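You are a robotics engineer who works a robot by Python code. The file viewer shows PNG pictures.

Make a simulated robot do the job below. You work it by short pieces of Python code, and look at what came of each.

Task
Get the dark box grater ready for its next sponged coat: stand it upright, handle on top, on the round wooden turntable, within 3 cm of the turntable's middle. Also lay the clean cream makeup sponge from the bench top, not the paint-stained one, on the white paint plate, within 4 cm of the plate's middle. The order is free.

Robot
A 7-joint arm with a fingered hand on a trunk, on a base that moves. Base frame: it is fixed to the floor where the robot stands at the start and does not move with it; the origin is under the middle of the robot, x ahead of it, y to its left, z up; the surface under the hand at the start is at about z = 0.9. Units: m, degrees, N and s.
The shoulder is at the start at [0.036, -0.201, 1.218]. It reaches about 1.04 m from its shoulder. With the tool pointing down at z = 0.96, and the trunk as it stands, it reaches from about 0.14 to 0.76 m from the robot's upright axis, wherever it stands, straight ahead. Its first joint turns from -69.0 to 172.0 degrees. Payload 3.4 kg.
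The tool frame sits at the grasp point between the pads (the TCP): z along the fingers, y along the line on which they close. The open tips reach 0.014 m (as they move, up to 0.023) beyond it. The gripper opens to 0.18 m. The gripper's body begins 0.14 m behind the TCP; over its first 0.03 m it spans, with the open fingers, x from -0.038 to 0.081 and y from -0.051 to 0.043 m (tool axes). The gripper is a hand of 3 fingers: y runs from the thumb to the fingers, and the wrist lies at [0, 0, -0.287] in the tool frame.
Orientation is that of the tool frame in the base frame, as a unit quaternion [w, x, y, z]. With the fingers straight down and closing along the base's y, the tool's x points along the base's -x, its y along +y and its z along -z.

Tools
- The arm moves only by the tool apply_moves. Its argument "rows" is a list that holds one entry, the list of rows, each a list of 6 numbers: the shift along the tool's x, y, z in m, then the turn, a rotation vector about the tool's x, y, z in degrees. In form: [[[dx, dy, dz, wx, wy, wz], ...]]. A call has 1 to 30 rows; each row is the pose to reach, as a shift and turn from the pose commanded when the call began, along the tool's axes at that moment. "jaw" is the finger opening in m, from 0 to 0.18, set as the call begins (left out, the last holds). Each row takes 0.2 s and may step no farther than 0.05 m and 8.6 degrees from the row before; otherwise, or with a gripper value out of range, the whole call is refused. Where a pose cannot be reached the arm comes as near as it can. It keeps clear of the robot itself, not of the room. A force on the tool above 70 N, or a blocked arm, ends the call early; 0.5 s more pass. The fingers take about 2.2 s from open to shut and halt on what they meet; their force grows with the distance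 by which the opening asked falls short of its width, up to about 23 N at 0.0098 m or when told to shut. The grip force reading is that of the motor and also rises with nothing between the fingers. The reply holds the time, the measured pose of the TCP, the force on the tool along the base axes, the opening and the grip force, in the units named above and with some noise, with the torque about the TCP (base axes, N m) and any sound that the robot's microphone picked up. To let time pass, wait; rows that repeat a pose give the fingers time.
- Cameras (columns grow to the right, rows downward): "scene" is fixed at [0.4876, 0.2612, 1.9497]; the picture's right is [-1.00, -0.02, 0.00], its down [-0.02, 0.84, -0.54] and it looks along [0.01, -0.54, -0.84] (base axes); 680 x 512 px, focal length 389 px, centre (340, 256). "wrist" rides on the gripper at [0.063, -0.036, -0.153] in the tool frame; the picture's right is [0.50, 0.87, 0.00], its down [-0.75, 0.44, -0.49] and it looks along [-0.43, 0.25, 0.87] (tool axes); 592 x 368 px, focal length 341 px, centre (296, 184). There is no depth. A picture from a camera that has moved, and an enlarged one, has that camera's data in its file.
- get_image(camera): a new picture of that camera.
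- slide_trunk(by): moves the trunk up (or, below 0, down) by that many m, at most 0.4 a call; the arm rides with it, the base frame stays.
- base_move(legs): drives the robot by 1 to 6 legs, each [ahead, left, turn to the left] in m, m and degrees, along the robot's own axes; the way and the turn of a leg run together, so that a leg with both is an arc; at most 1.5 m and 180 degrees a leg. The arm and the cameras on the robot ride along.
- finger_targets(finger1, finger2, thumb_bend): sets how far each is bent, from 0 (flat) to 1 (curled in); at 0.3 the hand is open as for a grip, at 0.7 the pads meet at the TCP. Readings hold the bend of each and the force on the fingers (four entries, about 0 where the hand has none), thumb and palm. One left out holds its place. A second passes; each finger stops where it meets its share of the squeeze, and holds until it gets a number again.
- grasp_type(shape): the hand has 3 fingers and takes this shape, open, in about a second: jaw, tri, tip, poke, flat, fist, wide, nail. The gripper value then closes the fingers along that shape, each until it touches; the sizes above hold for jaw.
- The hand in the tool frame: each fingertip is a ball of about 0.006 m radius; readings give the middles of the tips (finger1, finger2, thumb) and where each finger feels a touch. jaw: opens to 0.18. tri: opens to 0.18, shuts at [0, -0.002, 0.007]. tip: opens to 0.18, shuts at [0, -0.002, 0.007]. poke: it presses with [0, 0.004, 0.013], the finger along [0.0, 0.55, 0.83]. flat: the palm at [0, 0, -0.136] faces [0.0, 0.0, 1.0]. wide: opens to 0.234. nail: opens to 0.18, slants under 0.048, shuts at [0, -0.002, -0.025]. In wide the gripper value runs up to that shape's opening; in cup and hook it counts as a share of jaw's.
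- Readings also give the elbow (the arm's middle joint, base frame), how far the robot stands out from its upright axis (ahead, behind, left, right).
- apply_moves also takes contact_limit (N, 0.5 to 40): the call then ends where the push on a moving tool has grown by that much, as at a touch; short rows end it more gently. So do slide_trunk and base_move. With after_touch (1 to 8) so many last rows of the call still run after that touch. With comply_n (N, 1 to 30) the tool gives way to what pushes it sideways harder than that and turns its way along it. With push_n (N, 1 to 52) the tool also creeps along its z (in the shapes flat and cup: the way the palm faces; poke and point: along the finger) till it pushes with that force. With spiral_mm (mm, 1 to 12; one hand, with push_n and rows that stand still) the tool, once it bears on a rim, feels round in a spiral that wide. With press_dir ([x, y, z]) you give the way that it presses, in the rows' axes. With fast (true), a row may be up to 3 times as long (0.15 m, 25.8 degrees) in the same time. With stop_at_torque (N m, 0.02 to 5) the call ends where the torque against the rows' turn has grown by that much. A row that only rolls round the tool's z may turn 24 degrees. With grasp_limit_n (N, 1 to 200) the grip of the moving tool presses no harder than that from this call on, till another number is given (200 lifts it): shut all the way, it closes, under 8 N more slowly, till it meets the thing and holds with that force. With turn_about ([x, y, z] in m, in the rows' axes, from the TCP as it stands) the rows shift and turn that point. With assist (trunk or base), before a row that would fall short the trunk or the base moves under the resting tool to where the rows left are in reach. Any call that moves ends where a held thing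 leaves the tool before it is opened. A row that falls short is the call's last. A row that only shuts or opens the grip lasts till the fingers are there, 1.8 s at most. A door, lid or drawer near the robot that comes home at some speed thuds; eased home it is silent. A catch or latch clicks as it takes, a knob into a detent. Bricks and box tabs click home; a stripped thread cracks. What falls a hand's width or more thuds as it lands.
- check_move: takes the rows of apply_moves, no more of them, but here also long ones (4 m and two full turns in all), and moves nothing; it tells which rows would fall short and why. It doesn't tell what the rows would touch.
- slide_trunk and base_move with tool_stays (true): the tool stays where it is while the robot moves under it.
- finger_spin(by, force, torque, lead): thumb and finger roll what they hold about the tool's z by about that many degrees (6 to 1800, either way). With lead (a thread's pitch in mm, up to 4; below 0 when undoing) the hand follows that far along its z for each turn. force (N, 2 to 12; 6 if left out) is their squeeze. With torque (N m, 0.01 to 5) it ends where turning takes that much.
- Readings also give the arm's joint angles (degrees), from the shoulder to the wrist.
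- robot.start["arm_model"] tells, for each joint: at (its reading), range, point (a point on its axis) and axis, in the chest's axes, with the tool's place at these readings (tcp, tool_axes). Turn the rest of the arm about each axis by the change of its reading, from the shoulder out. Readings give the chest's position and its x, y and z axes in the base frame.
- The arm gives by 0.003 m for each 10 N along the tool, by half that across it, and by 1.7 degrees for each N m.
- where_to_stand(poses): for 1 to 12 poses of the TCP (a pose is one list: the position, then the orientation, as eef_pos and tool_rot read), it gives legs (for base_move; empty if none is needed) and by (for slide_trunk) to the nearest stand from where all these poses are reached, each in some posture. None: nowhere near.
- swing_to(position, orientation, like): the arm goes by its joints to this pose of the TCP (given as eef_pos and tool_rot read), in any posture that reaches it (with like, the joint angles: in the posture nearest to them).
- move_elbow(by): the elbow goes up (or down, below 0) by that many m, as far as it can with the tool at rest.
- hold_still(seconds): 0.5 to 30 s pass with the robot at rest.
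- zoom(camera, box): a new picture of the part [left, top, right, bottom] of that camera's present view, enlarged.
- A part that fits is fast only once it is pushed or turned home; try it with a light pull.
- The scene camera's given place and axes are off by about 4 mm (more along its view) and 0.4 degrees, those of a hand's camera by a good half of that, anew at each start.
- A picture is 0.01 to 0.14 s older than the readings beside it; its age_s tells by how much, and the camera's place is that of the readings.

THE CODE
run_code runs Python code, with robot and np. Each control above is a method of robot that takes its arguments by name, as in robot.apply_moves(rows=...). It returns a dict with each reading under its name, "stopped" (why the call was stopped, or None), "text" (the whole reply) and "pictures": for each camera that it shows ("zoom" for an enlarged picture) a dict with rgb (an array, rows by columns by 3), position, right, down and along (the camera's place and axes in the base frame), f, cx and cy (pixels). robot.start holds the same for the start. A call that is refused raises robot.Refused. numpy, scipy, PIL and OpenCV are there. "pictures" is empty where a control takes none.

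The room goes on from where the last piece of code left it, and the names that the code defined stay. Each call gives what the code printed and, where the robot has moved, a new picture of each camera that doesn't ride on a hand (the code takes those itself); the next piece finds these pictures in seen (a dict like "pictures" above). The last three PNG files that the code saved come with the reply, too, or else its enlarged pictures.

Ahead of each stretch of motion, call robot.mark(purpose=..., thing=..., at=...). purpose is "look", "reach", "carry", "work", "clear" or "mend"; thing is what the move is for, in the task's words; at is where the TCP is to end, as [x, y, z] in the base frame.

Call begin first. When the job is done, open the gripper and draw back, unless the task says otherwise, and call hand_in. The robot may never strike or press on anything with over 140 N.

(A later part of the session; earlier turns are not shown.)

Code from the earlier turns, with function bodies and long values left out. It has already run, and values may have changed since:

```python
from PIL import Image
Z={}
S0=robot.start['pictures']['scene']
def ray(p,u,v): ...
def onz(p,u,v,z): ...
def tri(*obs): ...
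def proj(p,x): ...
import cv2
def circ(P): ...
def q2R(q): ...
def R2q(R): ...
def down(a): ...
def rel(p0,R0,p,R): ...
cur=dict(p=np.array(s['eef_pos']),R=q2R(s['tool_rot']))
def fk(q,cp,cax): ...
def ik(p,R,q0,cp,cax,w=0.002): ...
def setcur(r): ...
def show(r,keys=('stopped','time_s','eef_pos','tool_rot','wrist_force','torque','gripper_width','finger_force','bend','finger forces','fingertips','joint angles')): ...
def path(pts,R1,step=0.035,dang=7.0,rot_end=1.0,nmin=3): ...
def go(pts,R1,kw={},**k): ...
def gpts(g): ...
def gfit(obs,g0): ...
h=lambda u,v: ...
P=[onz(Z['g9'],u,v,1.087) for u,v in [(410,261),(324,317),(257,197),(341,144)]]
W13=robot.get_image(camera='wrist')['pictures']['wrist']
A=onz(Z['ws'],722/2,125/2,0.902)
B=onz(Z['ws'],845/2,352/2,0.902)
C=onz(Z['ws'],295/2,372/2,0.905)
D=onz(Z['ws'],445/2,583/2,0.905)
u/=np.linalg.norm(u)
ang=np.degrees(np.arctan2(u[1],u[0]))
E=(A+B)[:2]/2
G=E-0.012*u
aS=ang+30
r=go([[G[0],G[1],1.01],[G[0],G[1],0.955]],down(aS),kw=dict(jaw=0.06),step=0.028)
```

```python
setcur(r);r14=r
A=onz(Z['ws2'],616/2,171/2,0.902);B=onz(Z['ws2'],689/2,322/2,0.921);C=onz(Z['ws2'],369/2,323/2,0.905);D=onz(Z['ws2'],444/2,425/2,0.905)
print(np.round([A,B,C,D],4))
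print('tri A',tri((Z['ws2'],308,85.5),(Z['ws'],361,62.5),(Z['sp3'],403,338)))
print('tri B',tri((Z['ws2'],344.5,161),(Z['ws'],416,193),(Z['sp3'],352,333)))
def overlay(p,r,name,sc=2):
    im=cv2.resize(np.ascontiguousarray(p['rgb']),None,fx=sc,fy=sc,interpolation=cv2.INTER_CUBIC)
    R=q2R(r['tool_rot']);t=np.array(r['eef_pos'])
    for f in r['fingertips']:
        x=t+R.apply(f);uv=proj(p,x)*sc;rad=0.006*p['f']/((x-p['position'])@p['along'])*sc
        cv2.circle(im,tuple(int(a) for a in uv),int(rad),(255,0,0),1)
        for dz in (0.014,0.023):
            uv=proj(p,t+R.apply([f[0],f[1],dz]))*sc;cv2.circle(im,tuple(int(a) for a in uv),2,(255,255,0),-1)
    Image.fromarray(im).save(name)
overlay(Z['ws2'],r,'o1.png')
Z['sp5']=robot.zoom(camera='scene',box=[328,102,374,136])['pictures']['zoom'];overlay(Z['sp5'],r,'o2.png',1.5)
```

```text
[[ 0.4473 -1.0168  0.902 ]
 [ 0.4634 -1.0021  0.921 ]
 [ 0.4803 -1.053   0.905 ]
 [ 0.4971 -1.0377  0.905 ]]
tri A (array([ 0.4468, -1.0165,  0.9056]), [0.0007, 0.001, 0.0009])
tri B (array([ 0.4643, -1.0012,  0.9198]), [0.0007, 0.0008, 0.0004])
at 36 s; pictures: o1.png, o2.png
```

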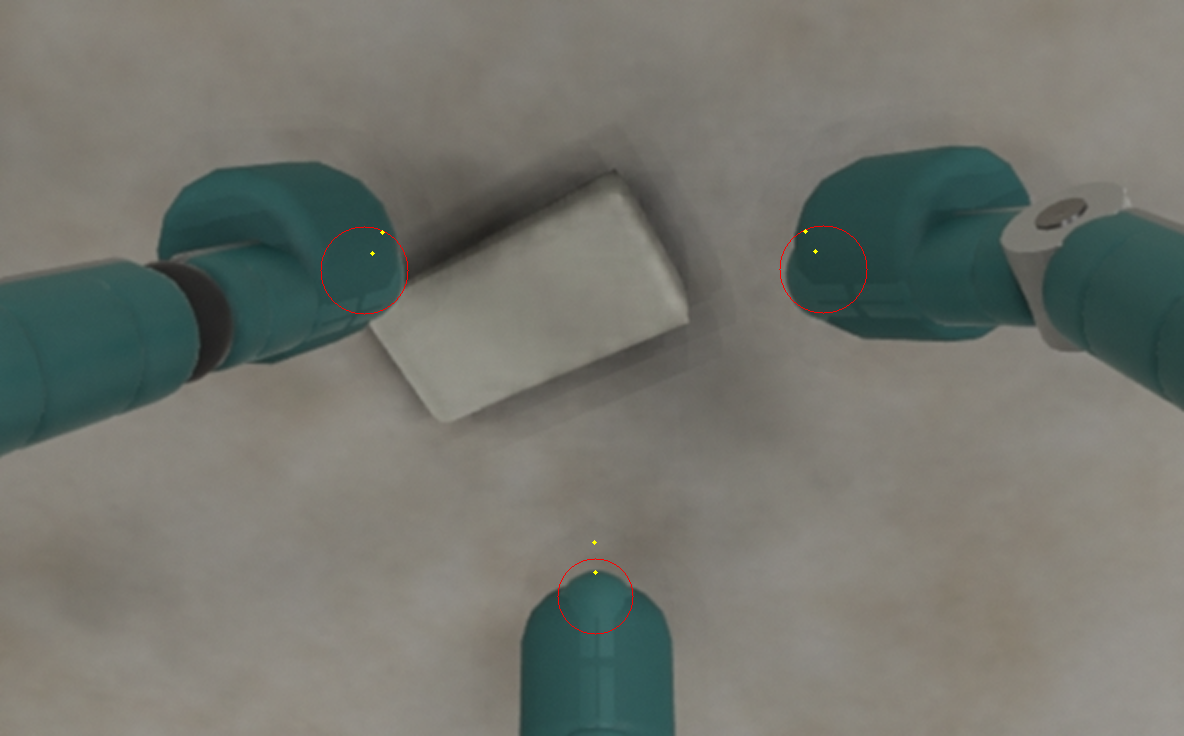

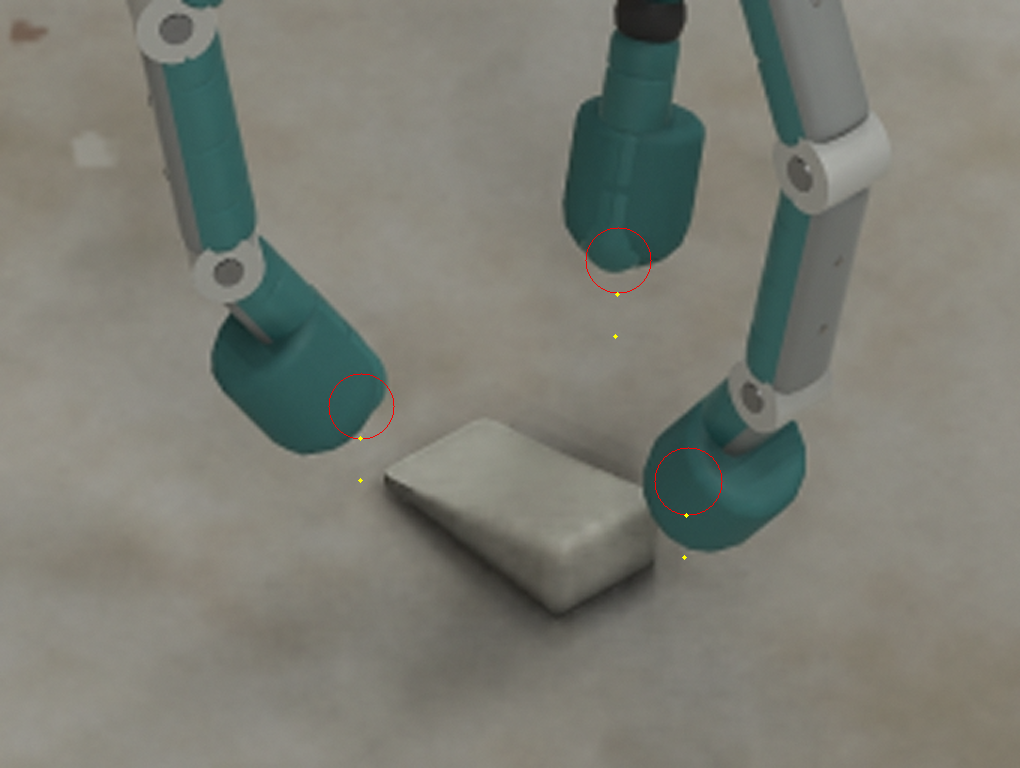

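```python
E=np.array([0.4562,-1.0091]);G=E-0.0035*u
cur['R']=down(aS)
p0=cur['p'].copy()
zs=[0.947,0.942,0.937,0.932,0.928,0.9255,0.924,0.9225,0.921,0.9195,0.918,0.9165]
fr=[.3,.6,.85,1]+[1]*8
rows=[rel(p0,cur['R'],[*(p0[:2]+(G-p0[:2])*f),z],cur['R']) for z,f in zip(zs,fr)]
robot.mark(purpose='reach',thing='clean cream makeup sponge',at=[float(G[0]),float(G[1]),0.922])
r=robot.apply_moves(rows=[rows],contact_limit=2.0);print(r['text']);print(G)
Z['ws3']=robot.zoom(camera='wrist',box=[196,50,396,250])['pictures']['zoom'];Image.fromarray(Z['ws3']['rgb']).resize((1184,736),Image.LANCZOS).save('ws3.png')
Z['sp6']=robot.zoom(camera='scene',box=[328,106,374,140])['pictures']['zoom'];Image.fromarray(Z['sp6']['rgb']).save('sp6.png')
```

```text
time_s: 38.8
eef_pos: [0.4567, -1.0144, 0.9188]
tool_rot: [-0.001, 0.161, 0.987, 0.001]
wrist_force: [0.4, 0.3, 0.6]
torque: [0.02, -0.01, -0.01]
gripper_width: 0.0607
finger_force: 0.1
shape: jaw
bend: [0.57, 0.57, 0.56]
finger forces: [0.0, 0.1, 0.0, 0.0, 0.0, 0.1]
fingertips: [[0.0306, 0.0181, 0.0068], [-0.0305, 0.0182, 0.0071], [-0.0002, -0.0349, 0.0069]]
joint angles: [-25.7, 97.6, 20.1, 84.3, -82.7, 81.9, 106.1]
elbow: [0.099, -1.0273, 1.2565]
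joints allow a turn about the tool's z of: [60.0, -270.0]
trunk travel left (down, up): [-0.324, 0.218]
robot x, y, heading: [0.0022, -0.4415, 0.5]
stands out: [0.526, 0.262, 0.255, 0.686]
chest position: [0.0219, -0.4534, 1.2178]
chest axes: [[0.9985, 0.0088, -0.0547], [-0.0085, 0.9999, 0.0067], [0.0547, -0.0062, 0.9985]]
[ 0.45850356 -1.01173507]
at 39 s; pictures: scene, ws3.png, sp6.png
```

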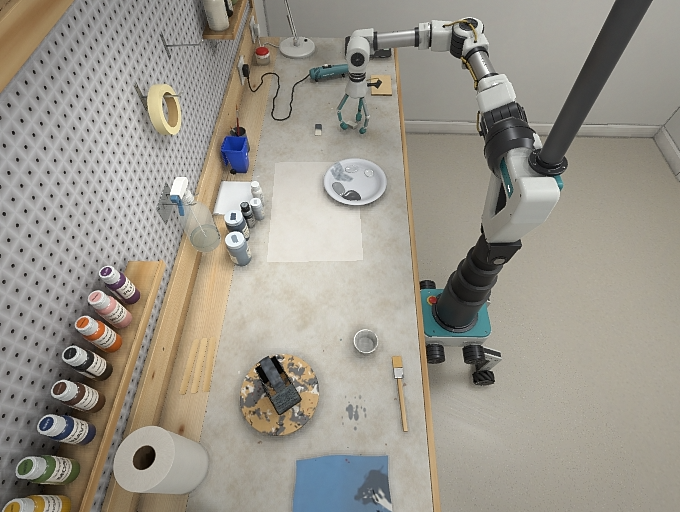

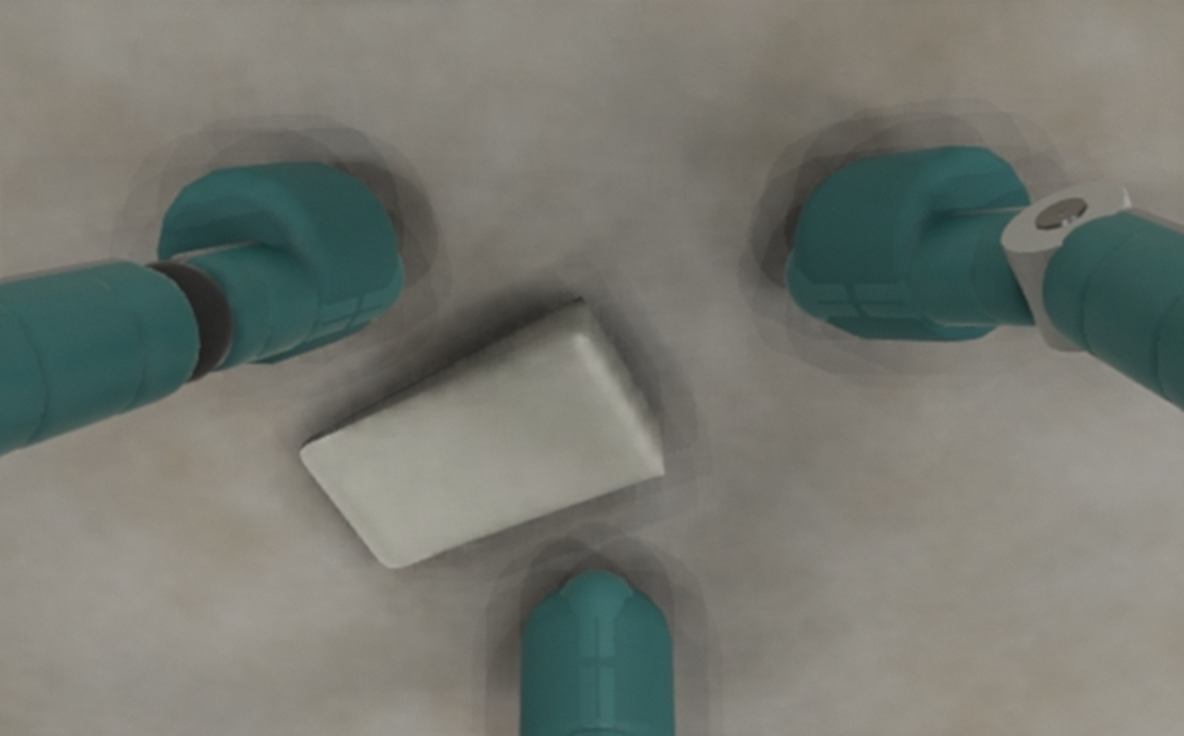

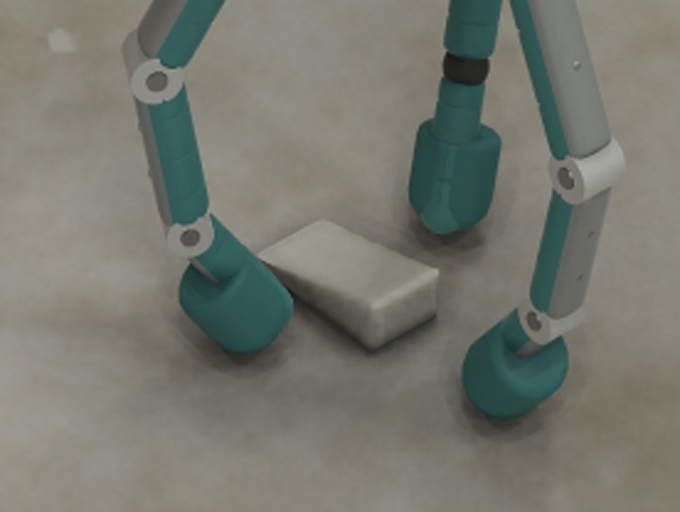

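```python
setcur(r)
A=onz(Z['ws3'],582/2,297/2,0.902);B=onz(Z['ws3'],664/2,474/2,0.920);C=onz(Z['ws3'],299/2,452/2,0.905);D=onz(Z['ws3'],391/2,571/2,0.905)
print(np.round([A,B,C,D],4))
E=(A+B)[:2]/2;G=E-0.0035*u;d=G-cur['p'][:2];print(G,d)
assert np.linalg.norm(d)<0.006
row=rel(cur['p'],cur['R'],[G[0],G[1],cur['p'][2]],cur['R'])
r=robot.apply_moves(rows=[[row]*9],jaw=0.0,grasp_limit_n=4);print(r['text'])
Z['ws4']=robot.zoom(camera='wrist',box=[196,80,396,280])['pictures']['zoom'];Image.fromarray(Z['ws4']['rgb']).resize((1184,736),Image.LANCZOS).save('ws4.png')
Z['sp7']=robot.zoom(camera='scene',box=[328,106,374,140])['pictures']['zoom'];Image.fromarray(Z['sp7']['rgb']).save('sp7.png')
```

```text
[[ 0.4472 -1.0162  0.902 ]
 [ 0.4637 -1.0012  0.92  ]
 [ 0.4787 -1.0534  0.905 ]
 [ 0.4972 -1.0372  0.905 ]]
[ 0.45776421 -1.01131685] [0.00106421 0.00308315]
time_s: 41.3
eef_pos: [0.4566, -1.0106, 0.9193]
tool_rot: [-0.001, 0.161, 0.987, 0.001]
wrist_force: [0.3, -0.3, 0.8]
mean force: [0.2, -0.23, 0.11]
torque: [-0.02, -0.02, 0.02]
gripper_width: 0.005
finger_force: 0.1
shape: jaw
bend: [0.68, 0.67, 0.69]
finger forces: [0.1, 0.0, 0.0, 0.1, 0.0, 0.0]
fingertips: [[0.0093, 0.0054, 0.0077], [-0.0105, 0.0069, 0.008], [-0.001, -0.0099, 0.0082]]
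joint angles: [-25.9, 97.9, 20.1, 84.7, -82.5, 81.6, 106.6]
elbow: [0.1036, -1.0242, 1.2569]
joints allow a turn about the tool's z of: [60.0, -270.0]
trunk travel left (down, up): [-0.324, 0.218]
robot x, y, heading: [0.0022, -0.4415, 0.5]
stands out: [0.513, 0.262, 0.255, 0.685]
chest position: [0.0219, -0.4533, 1.2178]
chest axes: [[0.9985, 0.0088, -0.0547], [-0.0085, 0.9999, 0.0066], [0.0547, -0.0061, 0.9985]]
at 41 s; pictures: scene, ws4.png, sp7.png
```

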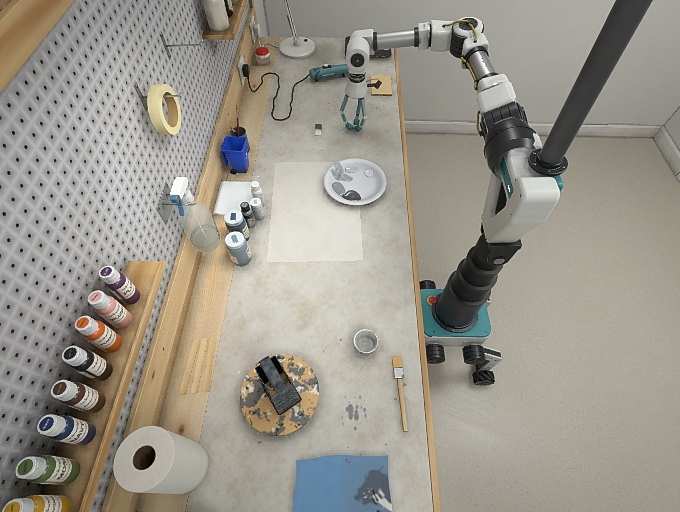

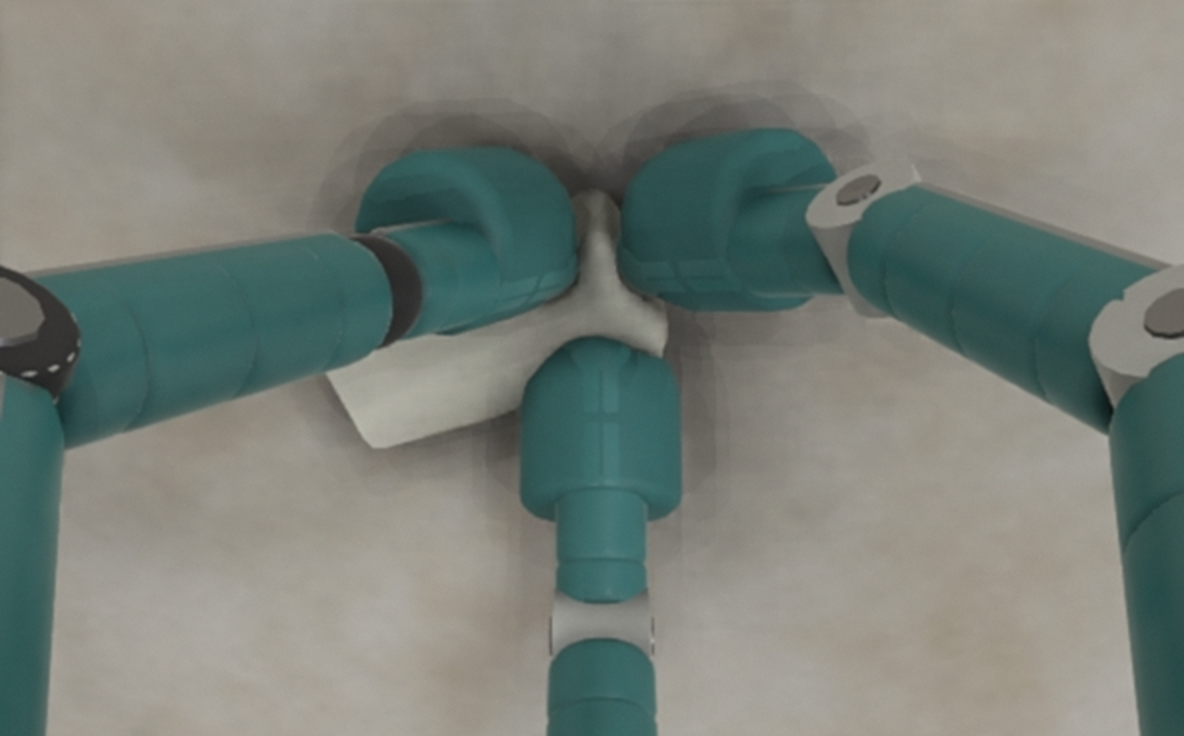

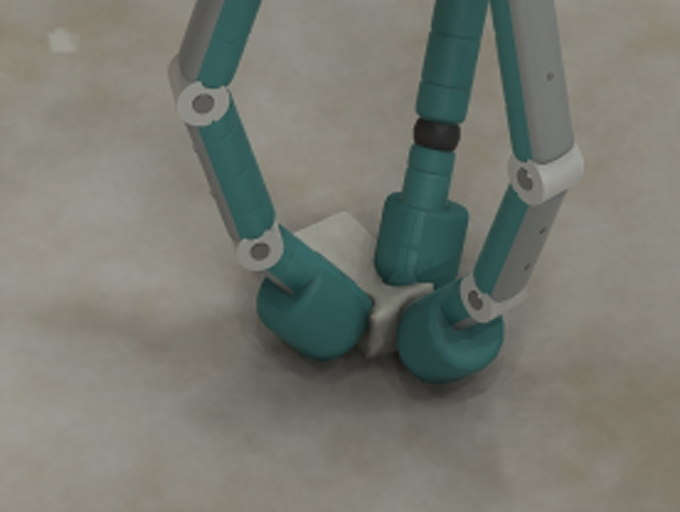

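```python
setcur(r);cur['R']=down(aS)
robot.mark(purpose='carry',thing='clean cream makeup sponge',at=[0.432,-0.70,0.926])
r=go([[0.4566,-1.0106,0.955],[0.455,-0.995,0.972]],down(aS),step=0.014)
W15=robot.get_image(camera='wrist')['pictures']['wrist'];Image.fromarray(W15['rgb']).resize((1184,736),Image.LANCZOS).save('w15.png')
Z['sp8']=robot.zoom(camera='scene',box=[322,96,382,141])['pictures']['zoom'];Image.fromarray(Z['sp8']['rgb']).save('sp8.png')
# plate map, top view
def topview(p,c,z,half=0.13,n=780):
    g=np.linspace(-half,half,n);Y,X=np.meshgrid(c[1]-g,c[0]-g)
    D=np.stack([X,Y,np.full_like(X,z)],-1)-p['position'];zz=D@p['along']
    return cv2.remap(np.ascontiguousarray(p['rgb']),(p['cx']+p['f']*(D@p['right'])/zz).astype('f4'),(p['cy']+p['f']*(D@p['down'])/zz).astype('f4'),cv2.INTER_CUBIC)
PC=np.array([0.4571,-0.7135])
im=topview(Z['pl2'],PC,0.905);cv2.circle(im,(390,390),120,(255,0,0),1);cv2.circle(im,(390,390),3,(255,0,0),-1);Image.fromarray(im).save('top.png')
```

```text
6 rows
stopped None
time_s 43.0
eef_pos [0.4548, -0.9946, 0.9707]
tool_rot [-0.001, 0.166, 0.986, 0.002]
wrist_force [0.1, -0.9, 0.0]
torque [0.0, 0.02, -0.05]
gripper_width 0.0022
finger_force 3.9
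bend [0.7, 0.68, 0.69]
finger forces [0.0, 0.0, 0.1, 0.1, 0.0, 0.1]
fingertips [[0.0047, 0.0029, 0.008], [-0.0087, 0.0054, 0.0078], [-0.0008, -0.0101, 0.008]]
joint angles [-20.4, 97.6, 22.9, 87.2, -83.2, 89.4, 109.8]
at 43 s; pictures: scene, w15.png, sp8.png, top.png
```

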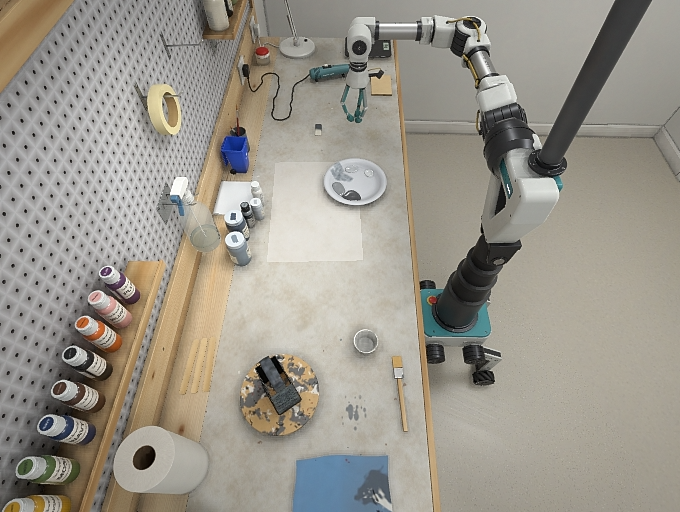

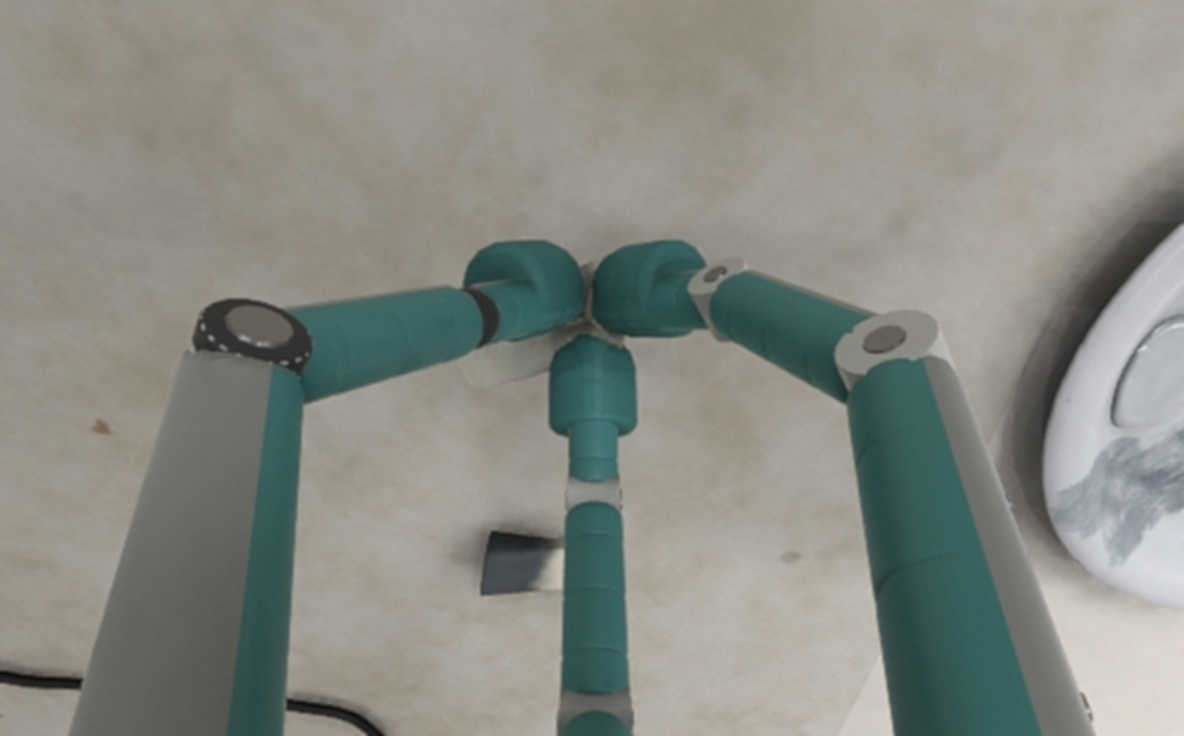

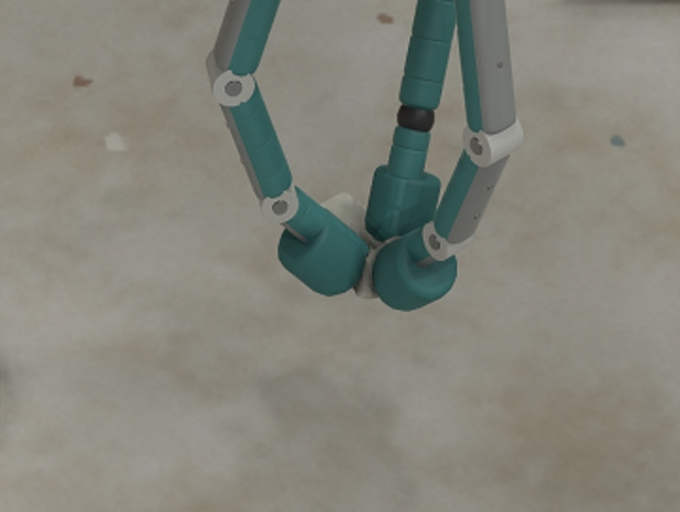

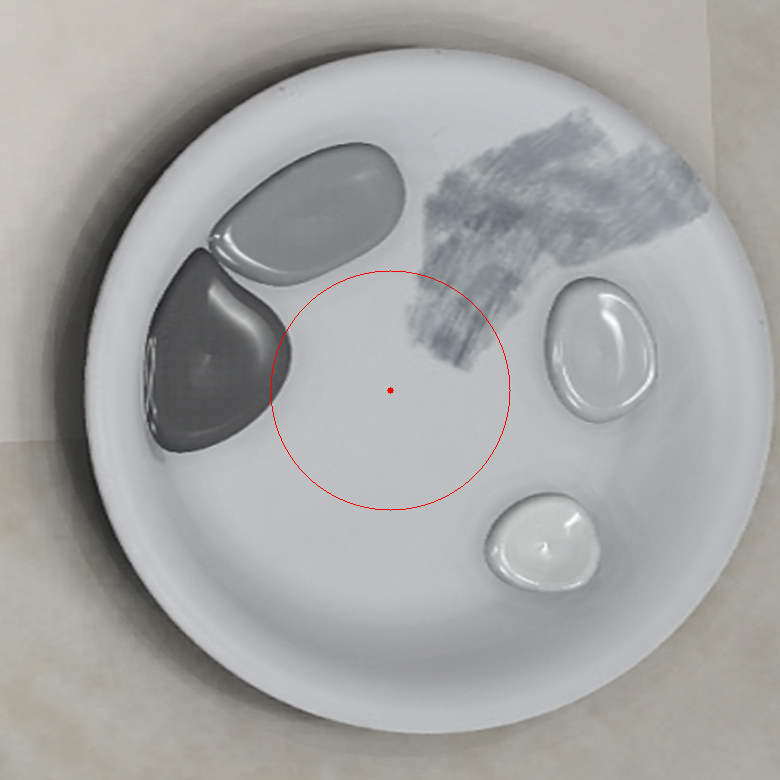

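```python
PCr=np.array([0.454,-0.713]);T=PCr+[-0.0295,0.013]
print(robot.check_move(rows=[[rel(cur['p'],cur['R'],[T[0],T[1],z],down(151)) for z in (0.98,0.925,1.05)]])['text'])
robot.mark(purpose='carry',thing='clean cream makeup sponge',at=[float(T[0]),float(T[1]),0.925])
r=go([[0.445,-0.88,0.99],[T[0],T[1],1.0],[T[0],T[1],0.945]],down(151),step=0.033)
W16=robot.get_image(camera='wrist')['pictures']['wrist'];Image.fromarray(W16['rgb']).resize((1184,736),Image.LANCZOS).save('w16.png')
Z['p3']=robot.zoom(camera='scene',box=[315,145,395,210])['pictures']['zoom'];Image.fromarray(Z['p3']['rgb']).save('p3.png')
```

```text
every row is in reach
fingertips at the last pose, as now bent (base frame): [[0.423, -0.696, 1.041], [0.437, -0.701, 1.041], [0.422, -0.709, 1.041]]
13 rows
stopped None
time_s 46.6
eef_pos [0.4267, -0.6992, 0.9431]
tool_rot [0.0, 0.249, 0.968, 0.002]
wrist_force [-0.1, -0.9, -0.1]
torque [-0.04, -0.01, -0.02]
gripper_width 0.0019
finger_force 4.3
bend [0.7, 0.68, 0.69]
finger forces [0.0, 0.0, 0.0, 0.0, 0.0, 0.0]
fingertips [[0.0047, 0.0029, 0.008], [-0.0091, 0.0048, 0.0079], [0.0001, -0.0088, 0.0069]]
joint angles [-38.9, 124.7, 31.3, 117.5, -73.7, 65.2, 164.5]
at 47 s; pictures: scene, w16.png, p3.png
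```

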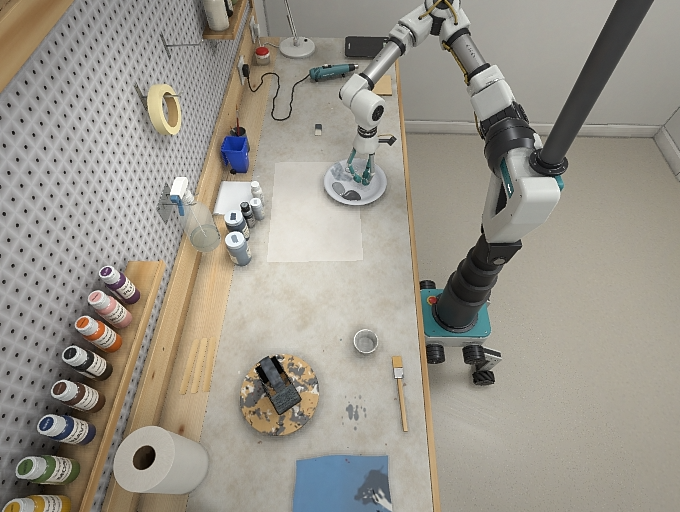

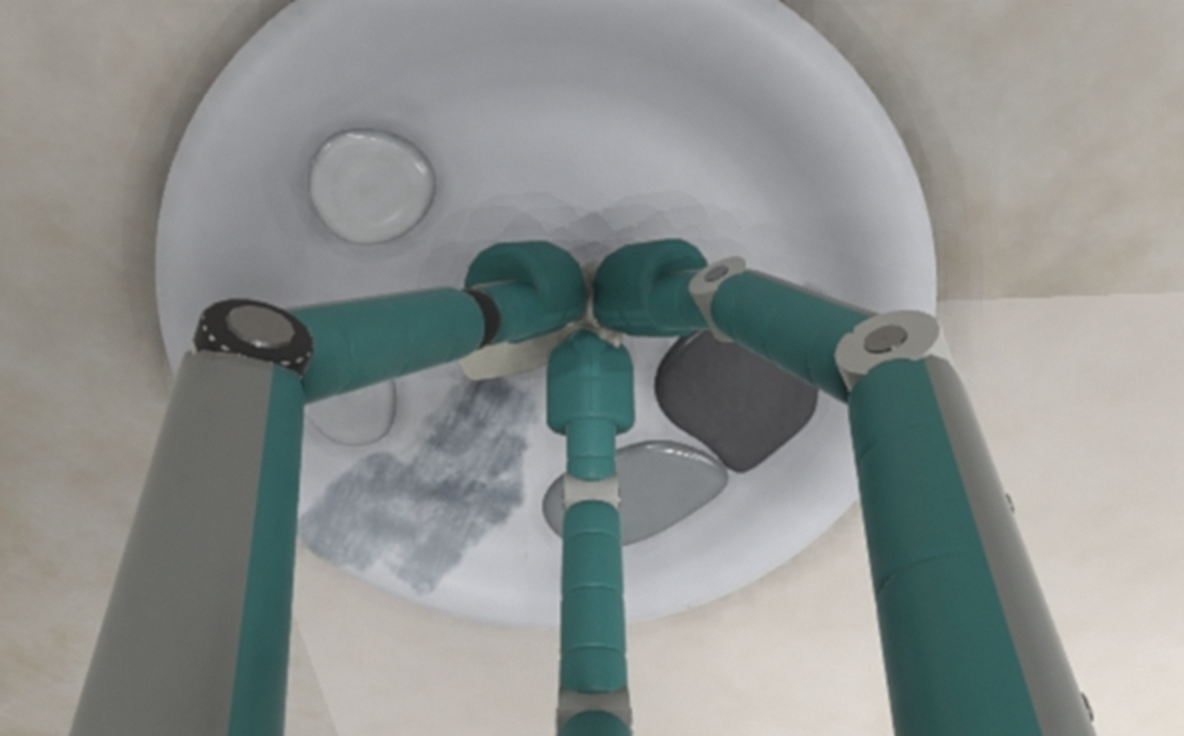

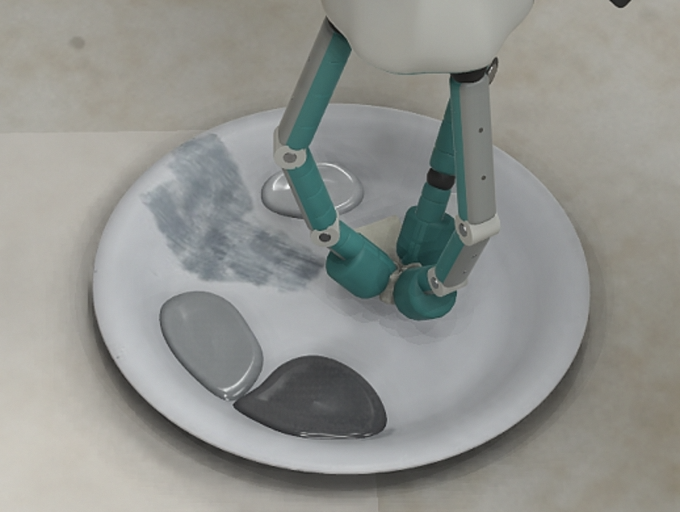

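```python
print('thin corner',tri((W16,473/2,380/2),(Z['p3'],356,229)))
print('dark tip',tri((W16,741/2,472/2),(Z['p3'],234,404)),' white',tri((W16,372/2,186/2),(W13,561,65)))
print('plate',[circ([onz(W16,u_/2,v_/2,z) for u_,v_ in [(156,260),(190,115),(290,2),(785,2),(880,115),(936,280),(840,520),(700,603),(540,627),(400,604),(168,390)]])[:2] for z in (0.915,0.92)])
```

```text
thin corner (array([ 0.4504, -0.7312,  0.9332]), [0.0003, 0.0003])
dark tip (array([ 0.5026, -0.6457,  0.9087]), [0.002, 0.002])  white (array([ 0.4026, -0.7602,  0.9062]), [0.0009, 0.0009])
plate [(array([ 0.4583, -0.7117]), np.float64(0.1165)), (array([ 0.4554, -0.7114]), np.float64(0.1133))]
at 47 s; pictures: none, as the robot has not moved
```

```python
setcur(r);cur['R']=down(151);p0=cur['p'].copy()
T=np.array([0.4255,-0.699])
rows=[rel(p0,cur['R'],[*(p0[:2]+(T-p0[:2])*f),z],cur['R']) for z,f in zip([0.939,0.934,0.930,0.9275,0.926,0.9245],[.3,.6,1,1,1,1])]
r=robot.apply_moves(rows=[rows],contact_limit=2.0);print(r['text'])
Z['wp4']=robot.zoom(camera='wrist',box=[196,80,396,280])['pictures']['zoom'];Image.fromarray(Z['wp4']['rgb']).resize((1184,736),Image.LANCZOS).save('wp4.png')
Z['p4']=robot.zoom(camera='scene',box=[335,160,390,201])['pictures']['zoom'];Image.fromarray(Z['p4']['rgb']).save('p4.png')
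```

```text
time_s: 48.1
eef_pos: [0.4252, -0.7002, 0.9277]
tool_rot: [0.001, 0.249, 0.968, 0.002]
wrist_force: [-0.2, 0.2, 0.0]
torque: [0.0, 0.01, 0.0]
gripper_width: 0.0019
finger_force: 3.6
shape: jaw
bend: [0.7, 0.68, 0.69]
finger forces: [0.0, 0.0, 0.0, 0.1, 0.0, 0.0]
fingertips: [[0.0047, 0.0029, 0.008], [-0.0091, 0.0048, 0.0079], [0.0001, -0.0088, 0.0069]]
joint angles: [-40.5, 124.9, 30.5, 117.8, -75.2, 63.1, 165.3]
elbow: [0.2212, -0.9527, 1.369]
joints allow a turn about the tool's z of: [20.0, -340.0]
trunk travel left (down, up): [-0.324, 0.218]
robot x, y, heading: [0.0022, -0.4415, 0.5]
stands out: [0.523, 0.262, 0.255, 0.601]
chest position: [0.0232, -0.4524, 1.2205]
chest axes: [[0.9985, 0.0087, -0.054], [-0.0085, 1.0, 0.005], [0.0541, -0.0045, 0.9985]]
at 48 s; pictures: scene, wp4.png, p4.png
```

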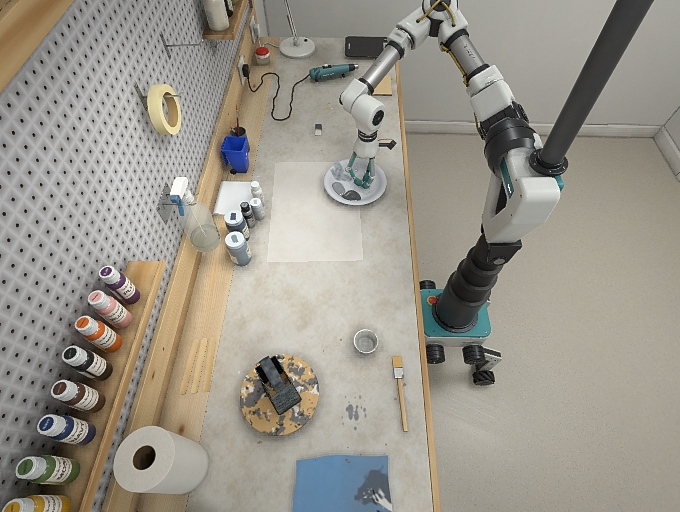

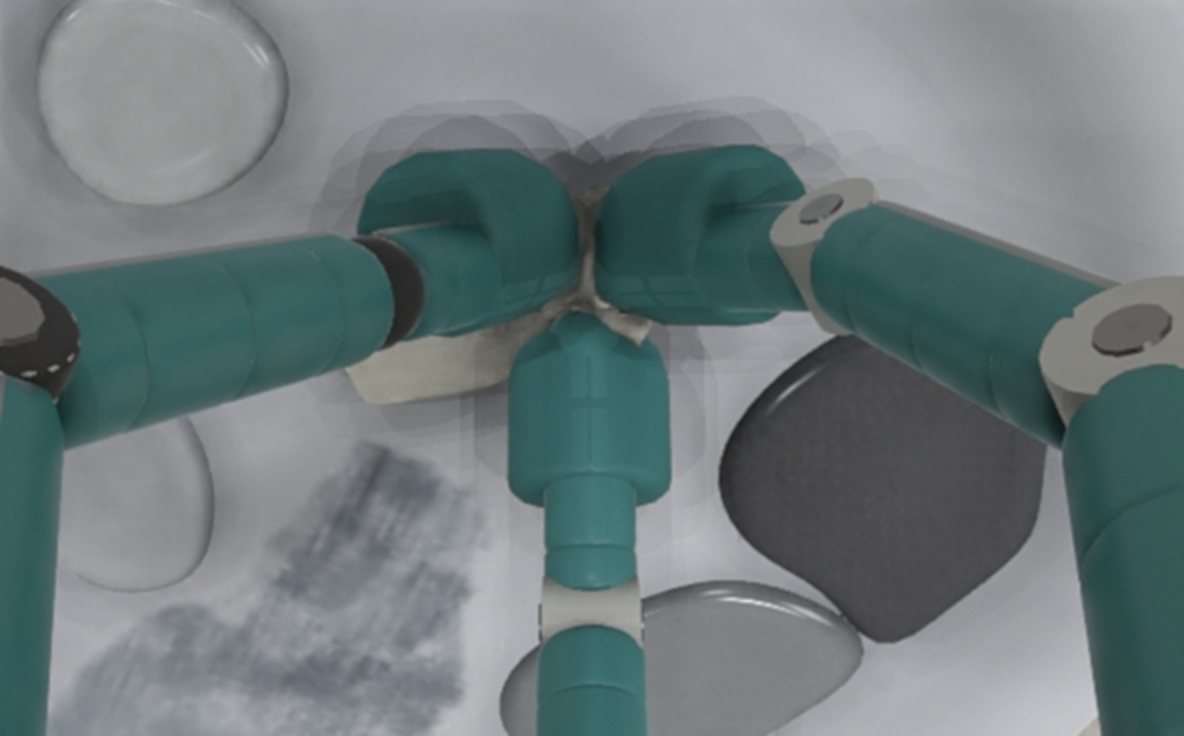

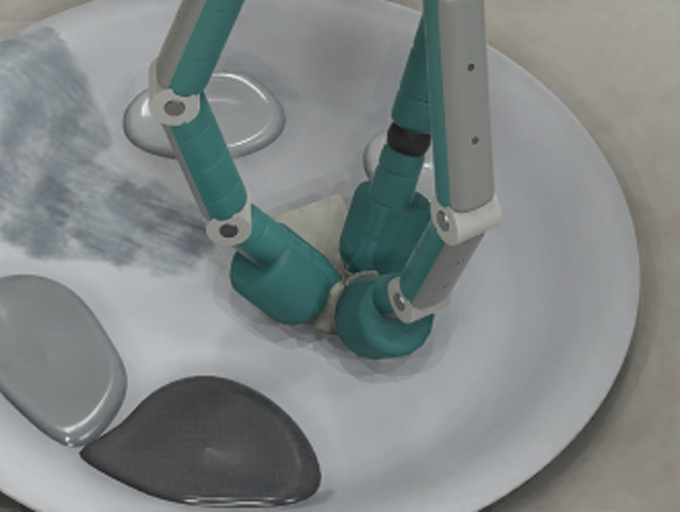

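```python
robot.mark(purpose='clear',thing='clean cream makeup sponge',at=[0.38,-0.74,1.08])
r=robot.apply_moves(rows=[[[0,0,0.002,0,0,0],[0,0,0.003,0,0,0],[0,0,0.003,0,0,0],[0,0,0.002,0,0,0]]],jaw=0.046);show(r)
Z['wp5']=robot.zoom(camera='wrist',box=[196,80,396,280])['pictures']['zoom'];Image.fromarray(Z['wp5']['rgb']).resize((1184,736),Image.LANCZOS).save('wp5.png')
Z['p5']=robot.zoom(camera='scene',box=[335,160,390,201])['pictures']['zoom'];Image.fromarray(Z['p5']['rgb']).save('p5.png')
```

```text
stopped None
time_s 49.2
eef_pos [0.4254, -0.7003, 0.9237]
tool_rot [0.0, 0.249, 0.968, 0.002]
wrist_force [-0.1, -0.6, -0.1]
torque [-0.02, -0.01, 0.02]
gripper_width 0.0469
finger_force 0.0
bend [0.6, 0.6, 0.6]
finger forces [0.0, 0.1, 0.0, 0.0, 0.1, 0.0]
fingertips [[0.0261, 0.0148, 0.0069], [-0.0262, 0.0148, 0.007], [-0.0006, -0.0297, 0.0071]]
joint angles [-40.7, 124.7, 30.9, 117.9, -75.6, 63.4, 165.5]
at 49 s; pictures: scene, wp5.png, p5.png
```

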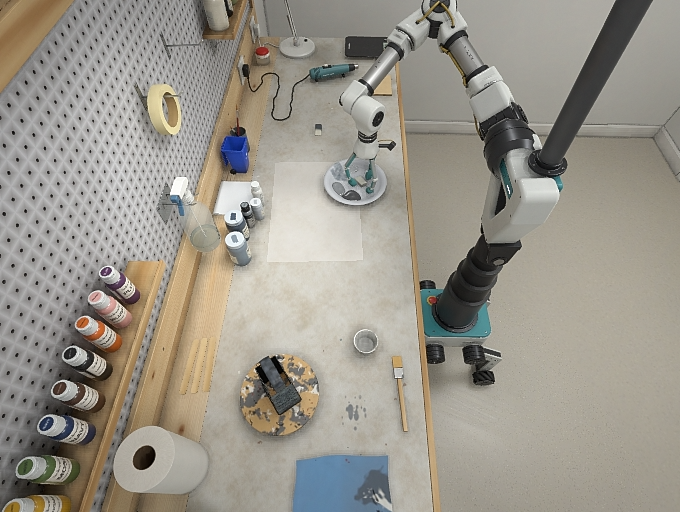

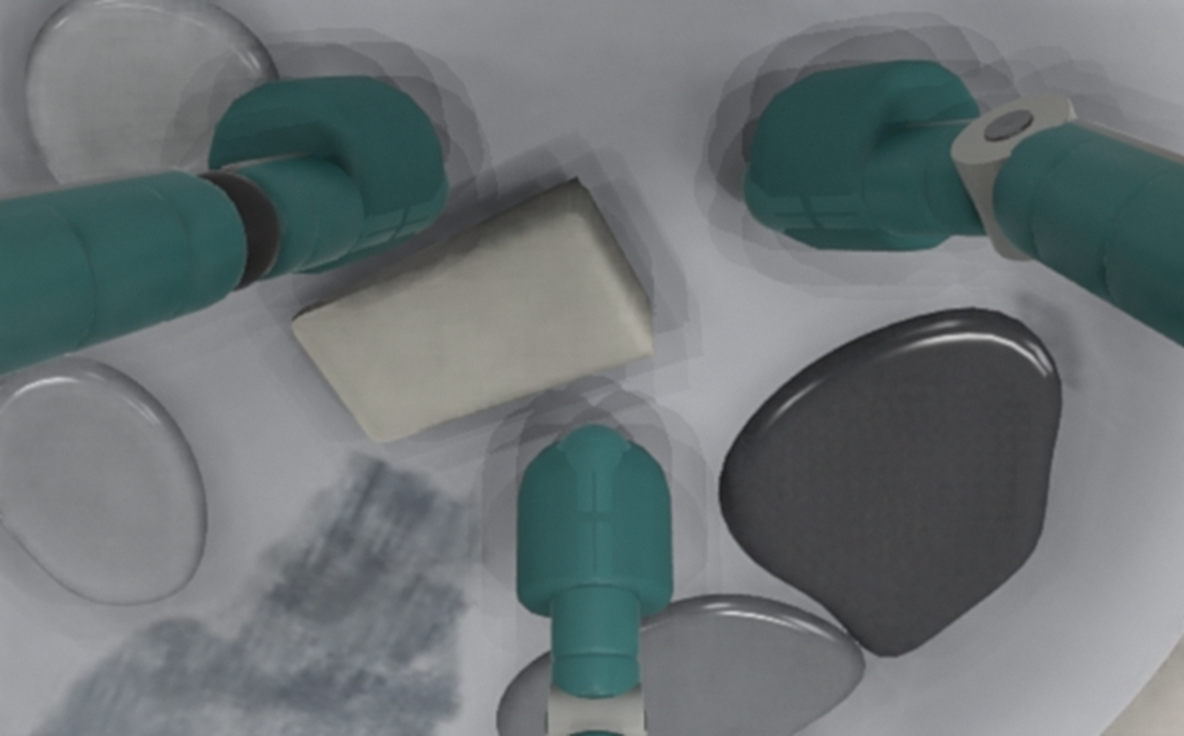

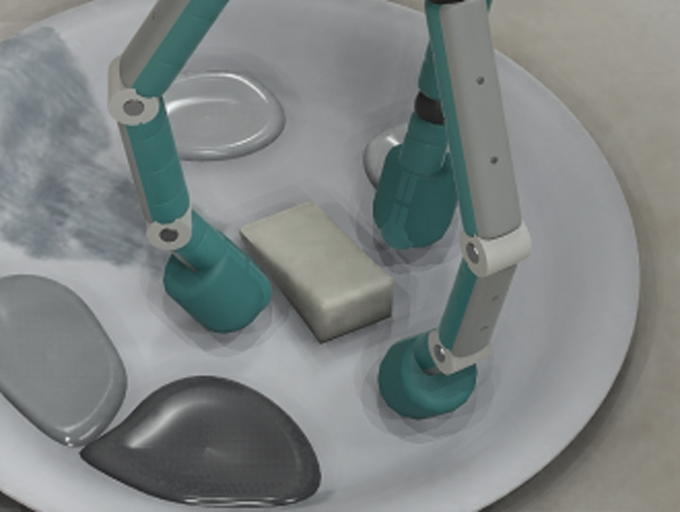

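```python
setcur(r);cur['R']=down(151)
r=go([[0.4254,-0.7003,0.965]],down(151),step=0.022)
r=go([[0.42,-0.705,1.04],[0.37,-0.77,1.09]],down(160),kw=dict(jaw=0.14),step=0.035)
Z['pf']=robot.zoom(camera='scene',box=[310,145,400,215])['pictures']['zoom'];Image.fromarray(Z['pf']['rgb']).save('pf.png')
Z['gf']=robot.zoom(camera='scene',box=[215,320,335,445])['pictures']['zoom'];Image.fromarray(Z['gf']['rgb']).save('gf.png')
W17=robot.get_image(camera='wrist')['pictures']['wrist'];Image.fromarray(W17['rgb']).resize((1184,736),Image.LANCZOS).save('w17.png')
```

```text
3 rows
stopped None
time_s 50.4
eef_pos [0.4248, -0.699, 0.9646]
tool_rot [0.001, 0.249, 0.968, 0.002]
wrist_force [-0.1, -0.2, 0.7]
torque [0.02, 0.02, 0.01]
gripper_width 0.0469
finger_force 0.1
bend [0.6, 0.6, 0.6]
finger forces [0.1, 0.1, 0.1, 0.0, 0.1, 0.0]
fingertips [[0.0261, 0.0148, 0.0069], [-0.0262, 0.0148, 0.007], [-0.0006, -0.0297, 0.0071]]
joint angles [-35.5, 124.1, 31.6, 117.8, -71.6, 67.9, 163.7]
6 rows
stopped None
time_s 52.0
eef_pos [0.3701, -0.7687, 1.0872]
tool_rot [0.002, 0.173, 0.985, 0.002]
wrist_force [-0.5, 0.3, -0.4]
torque [0.02, -0.01, 0.01]
gripper_width 0.1417
finger_force 0.1
bend [0.39, 0.39, 0.39]
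finger forces [0.0, 0.1, 0.0, 0.1, 0.0, 0.0]
fingertips [[0.0657, 0.0375, 0.0081], [-0.0656, 0.0384, 0.0083], [-0.0004, -0.0762, 0.0067]]
joint angles [-13.4, 107.6, 32.4, 118.6, -68.1, 94.4, 147.4]
at 52 s; pictures: scene, pf.png, gf.png, w17.png
```

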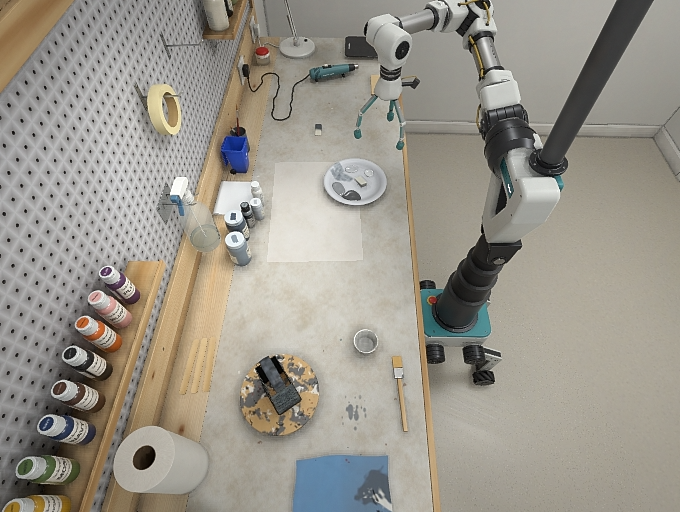

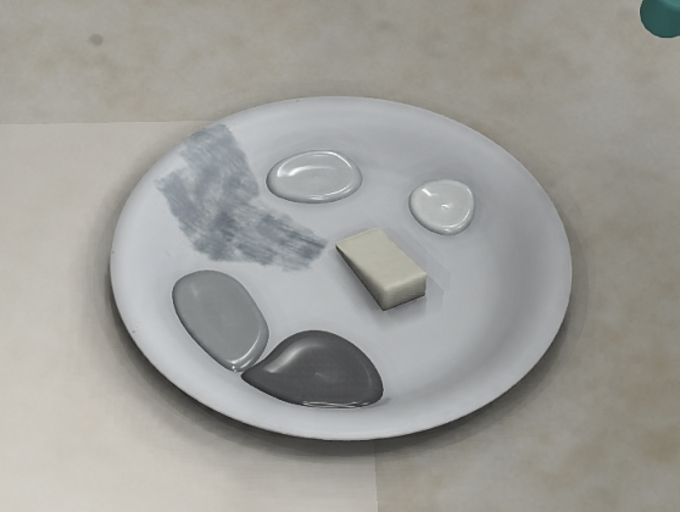

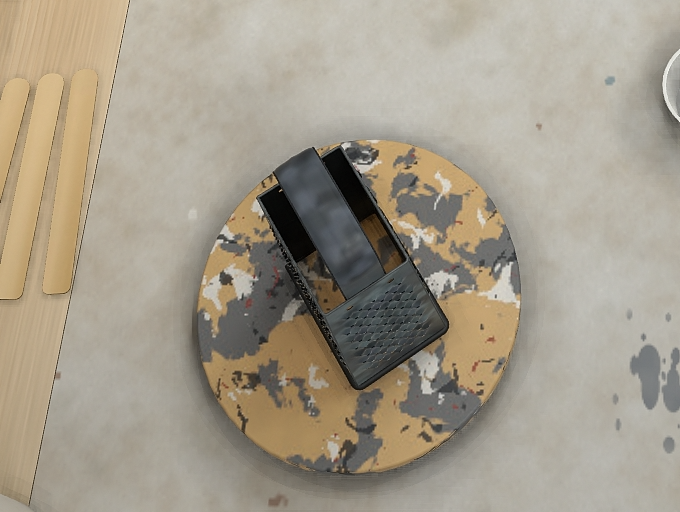

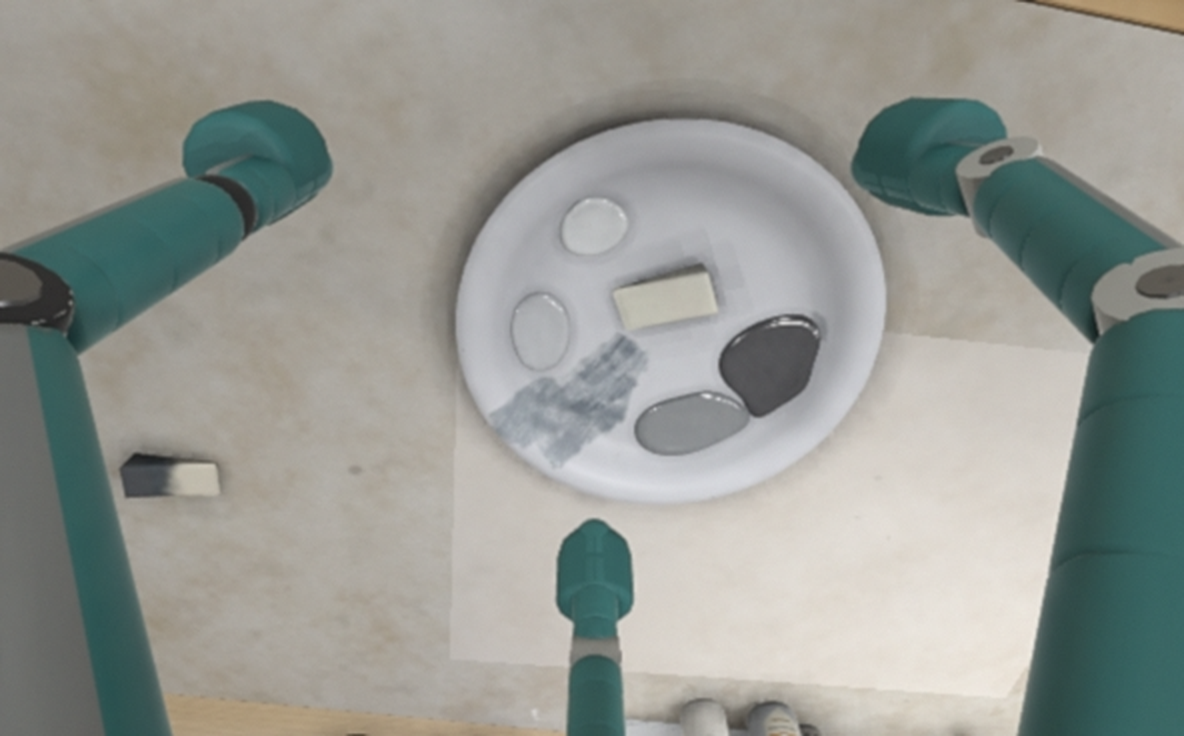

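```python
sp=np.mean([onz(Z['pf'],*a) for a in [(335,245,.908),(378,227,.908),(426,295,.904),(384,310,.904)]],0)
pc=circ([onz(Z['pf'],u_,v_,0.92) for u_,v_ in [(335,96),(572,265),(111,262),(345,439),(180,143),(500,146),(170,378),(500,389)]])[0]
print('sponge off',np.linalg.norm(sp[:2]-pc))
gc=np.mean([onz(Z['gf'],u_,v_,1.087) for u_,v_ in [(410,261),(324,317),(257,197),(341,144)]],0)
tc=circ([onz(Z['gf'],u_,v_,0.932) for u_,v_ in [(370,140),(521,290),(197,325),(345,474),(480,185),(240,435),(470,415),(220,230)]])[0]
print('grater off',np.linalg.norm(gc[:2]-tc))
```

```text
sponge off 0.021455231917992933
grater off 0.006427393130788342
at 52 s; pictures: none, as the robot has not moved
```

Request:
hand_in()

```text
Handed in.
```

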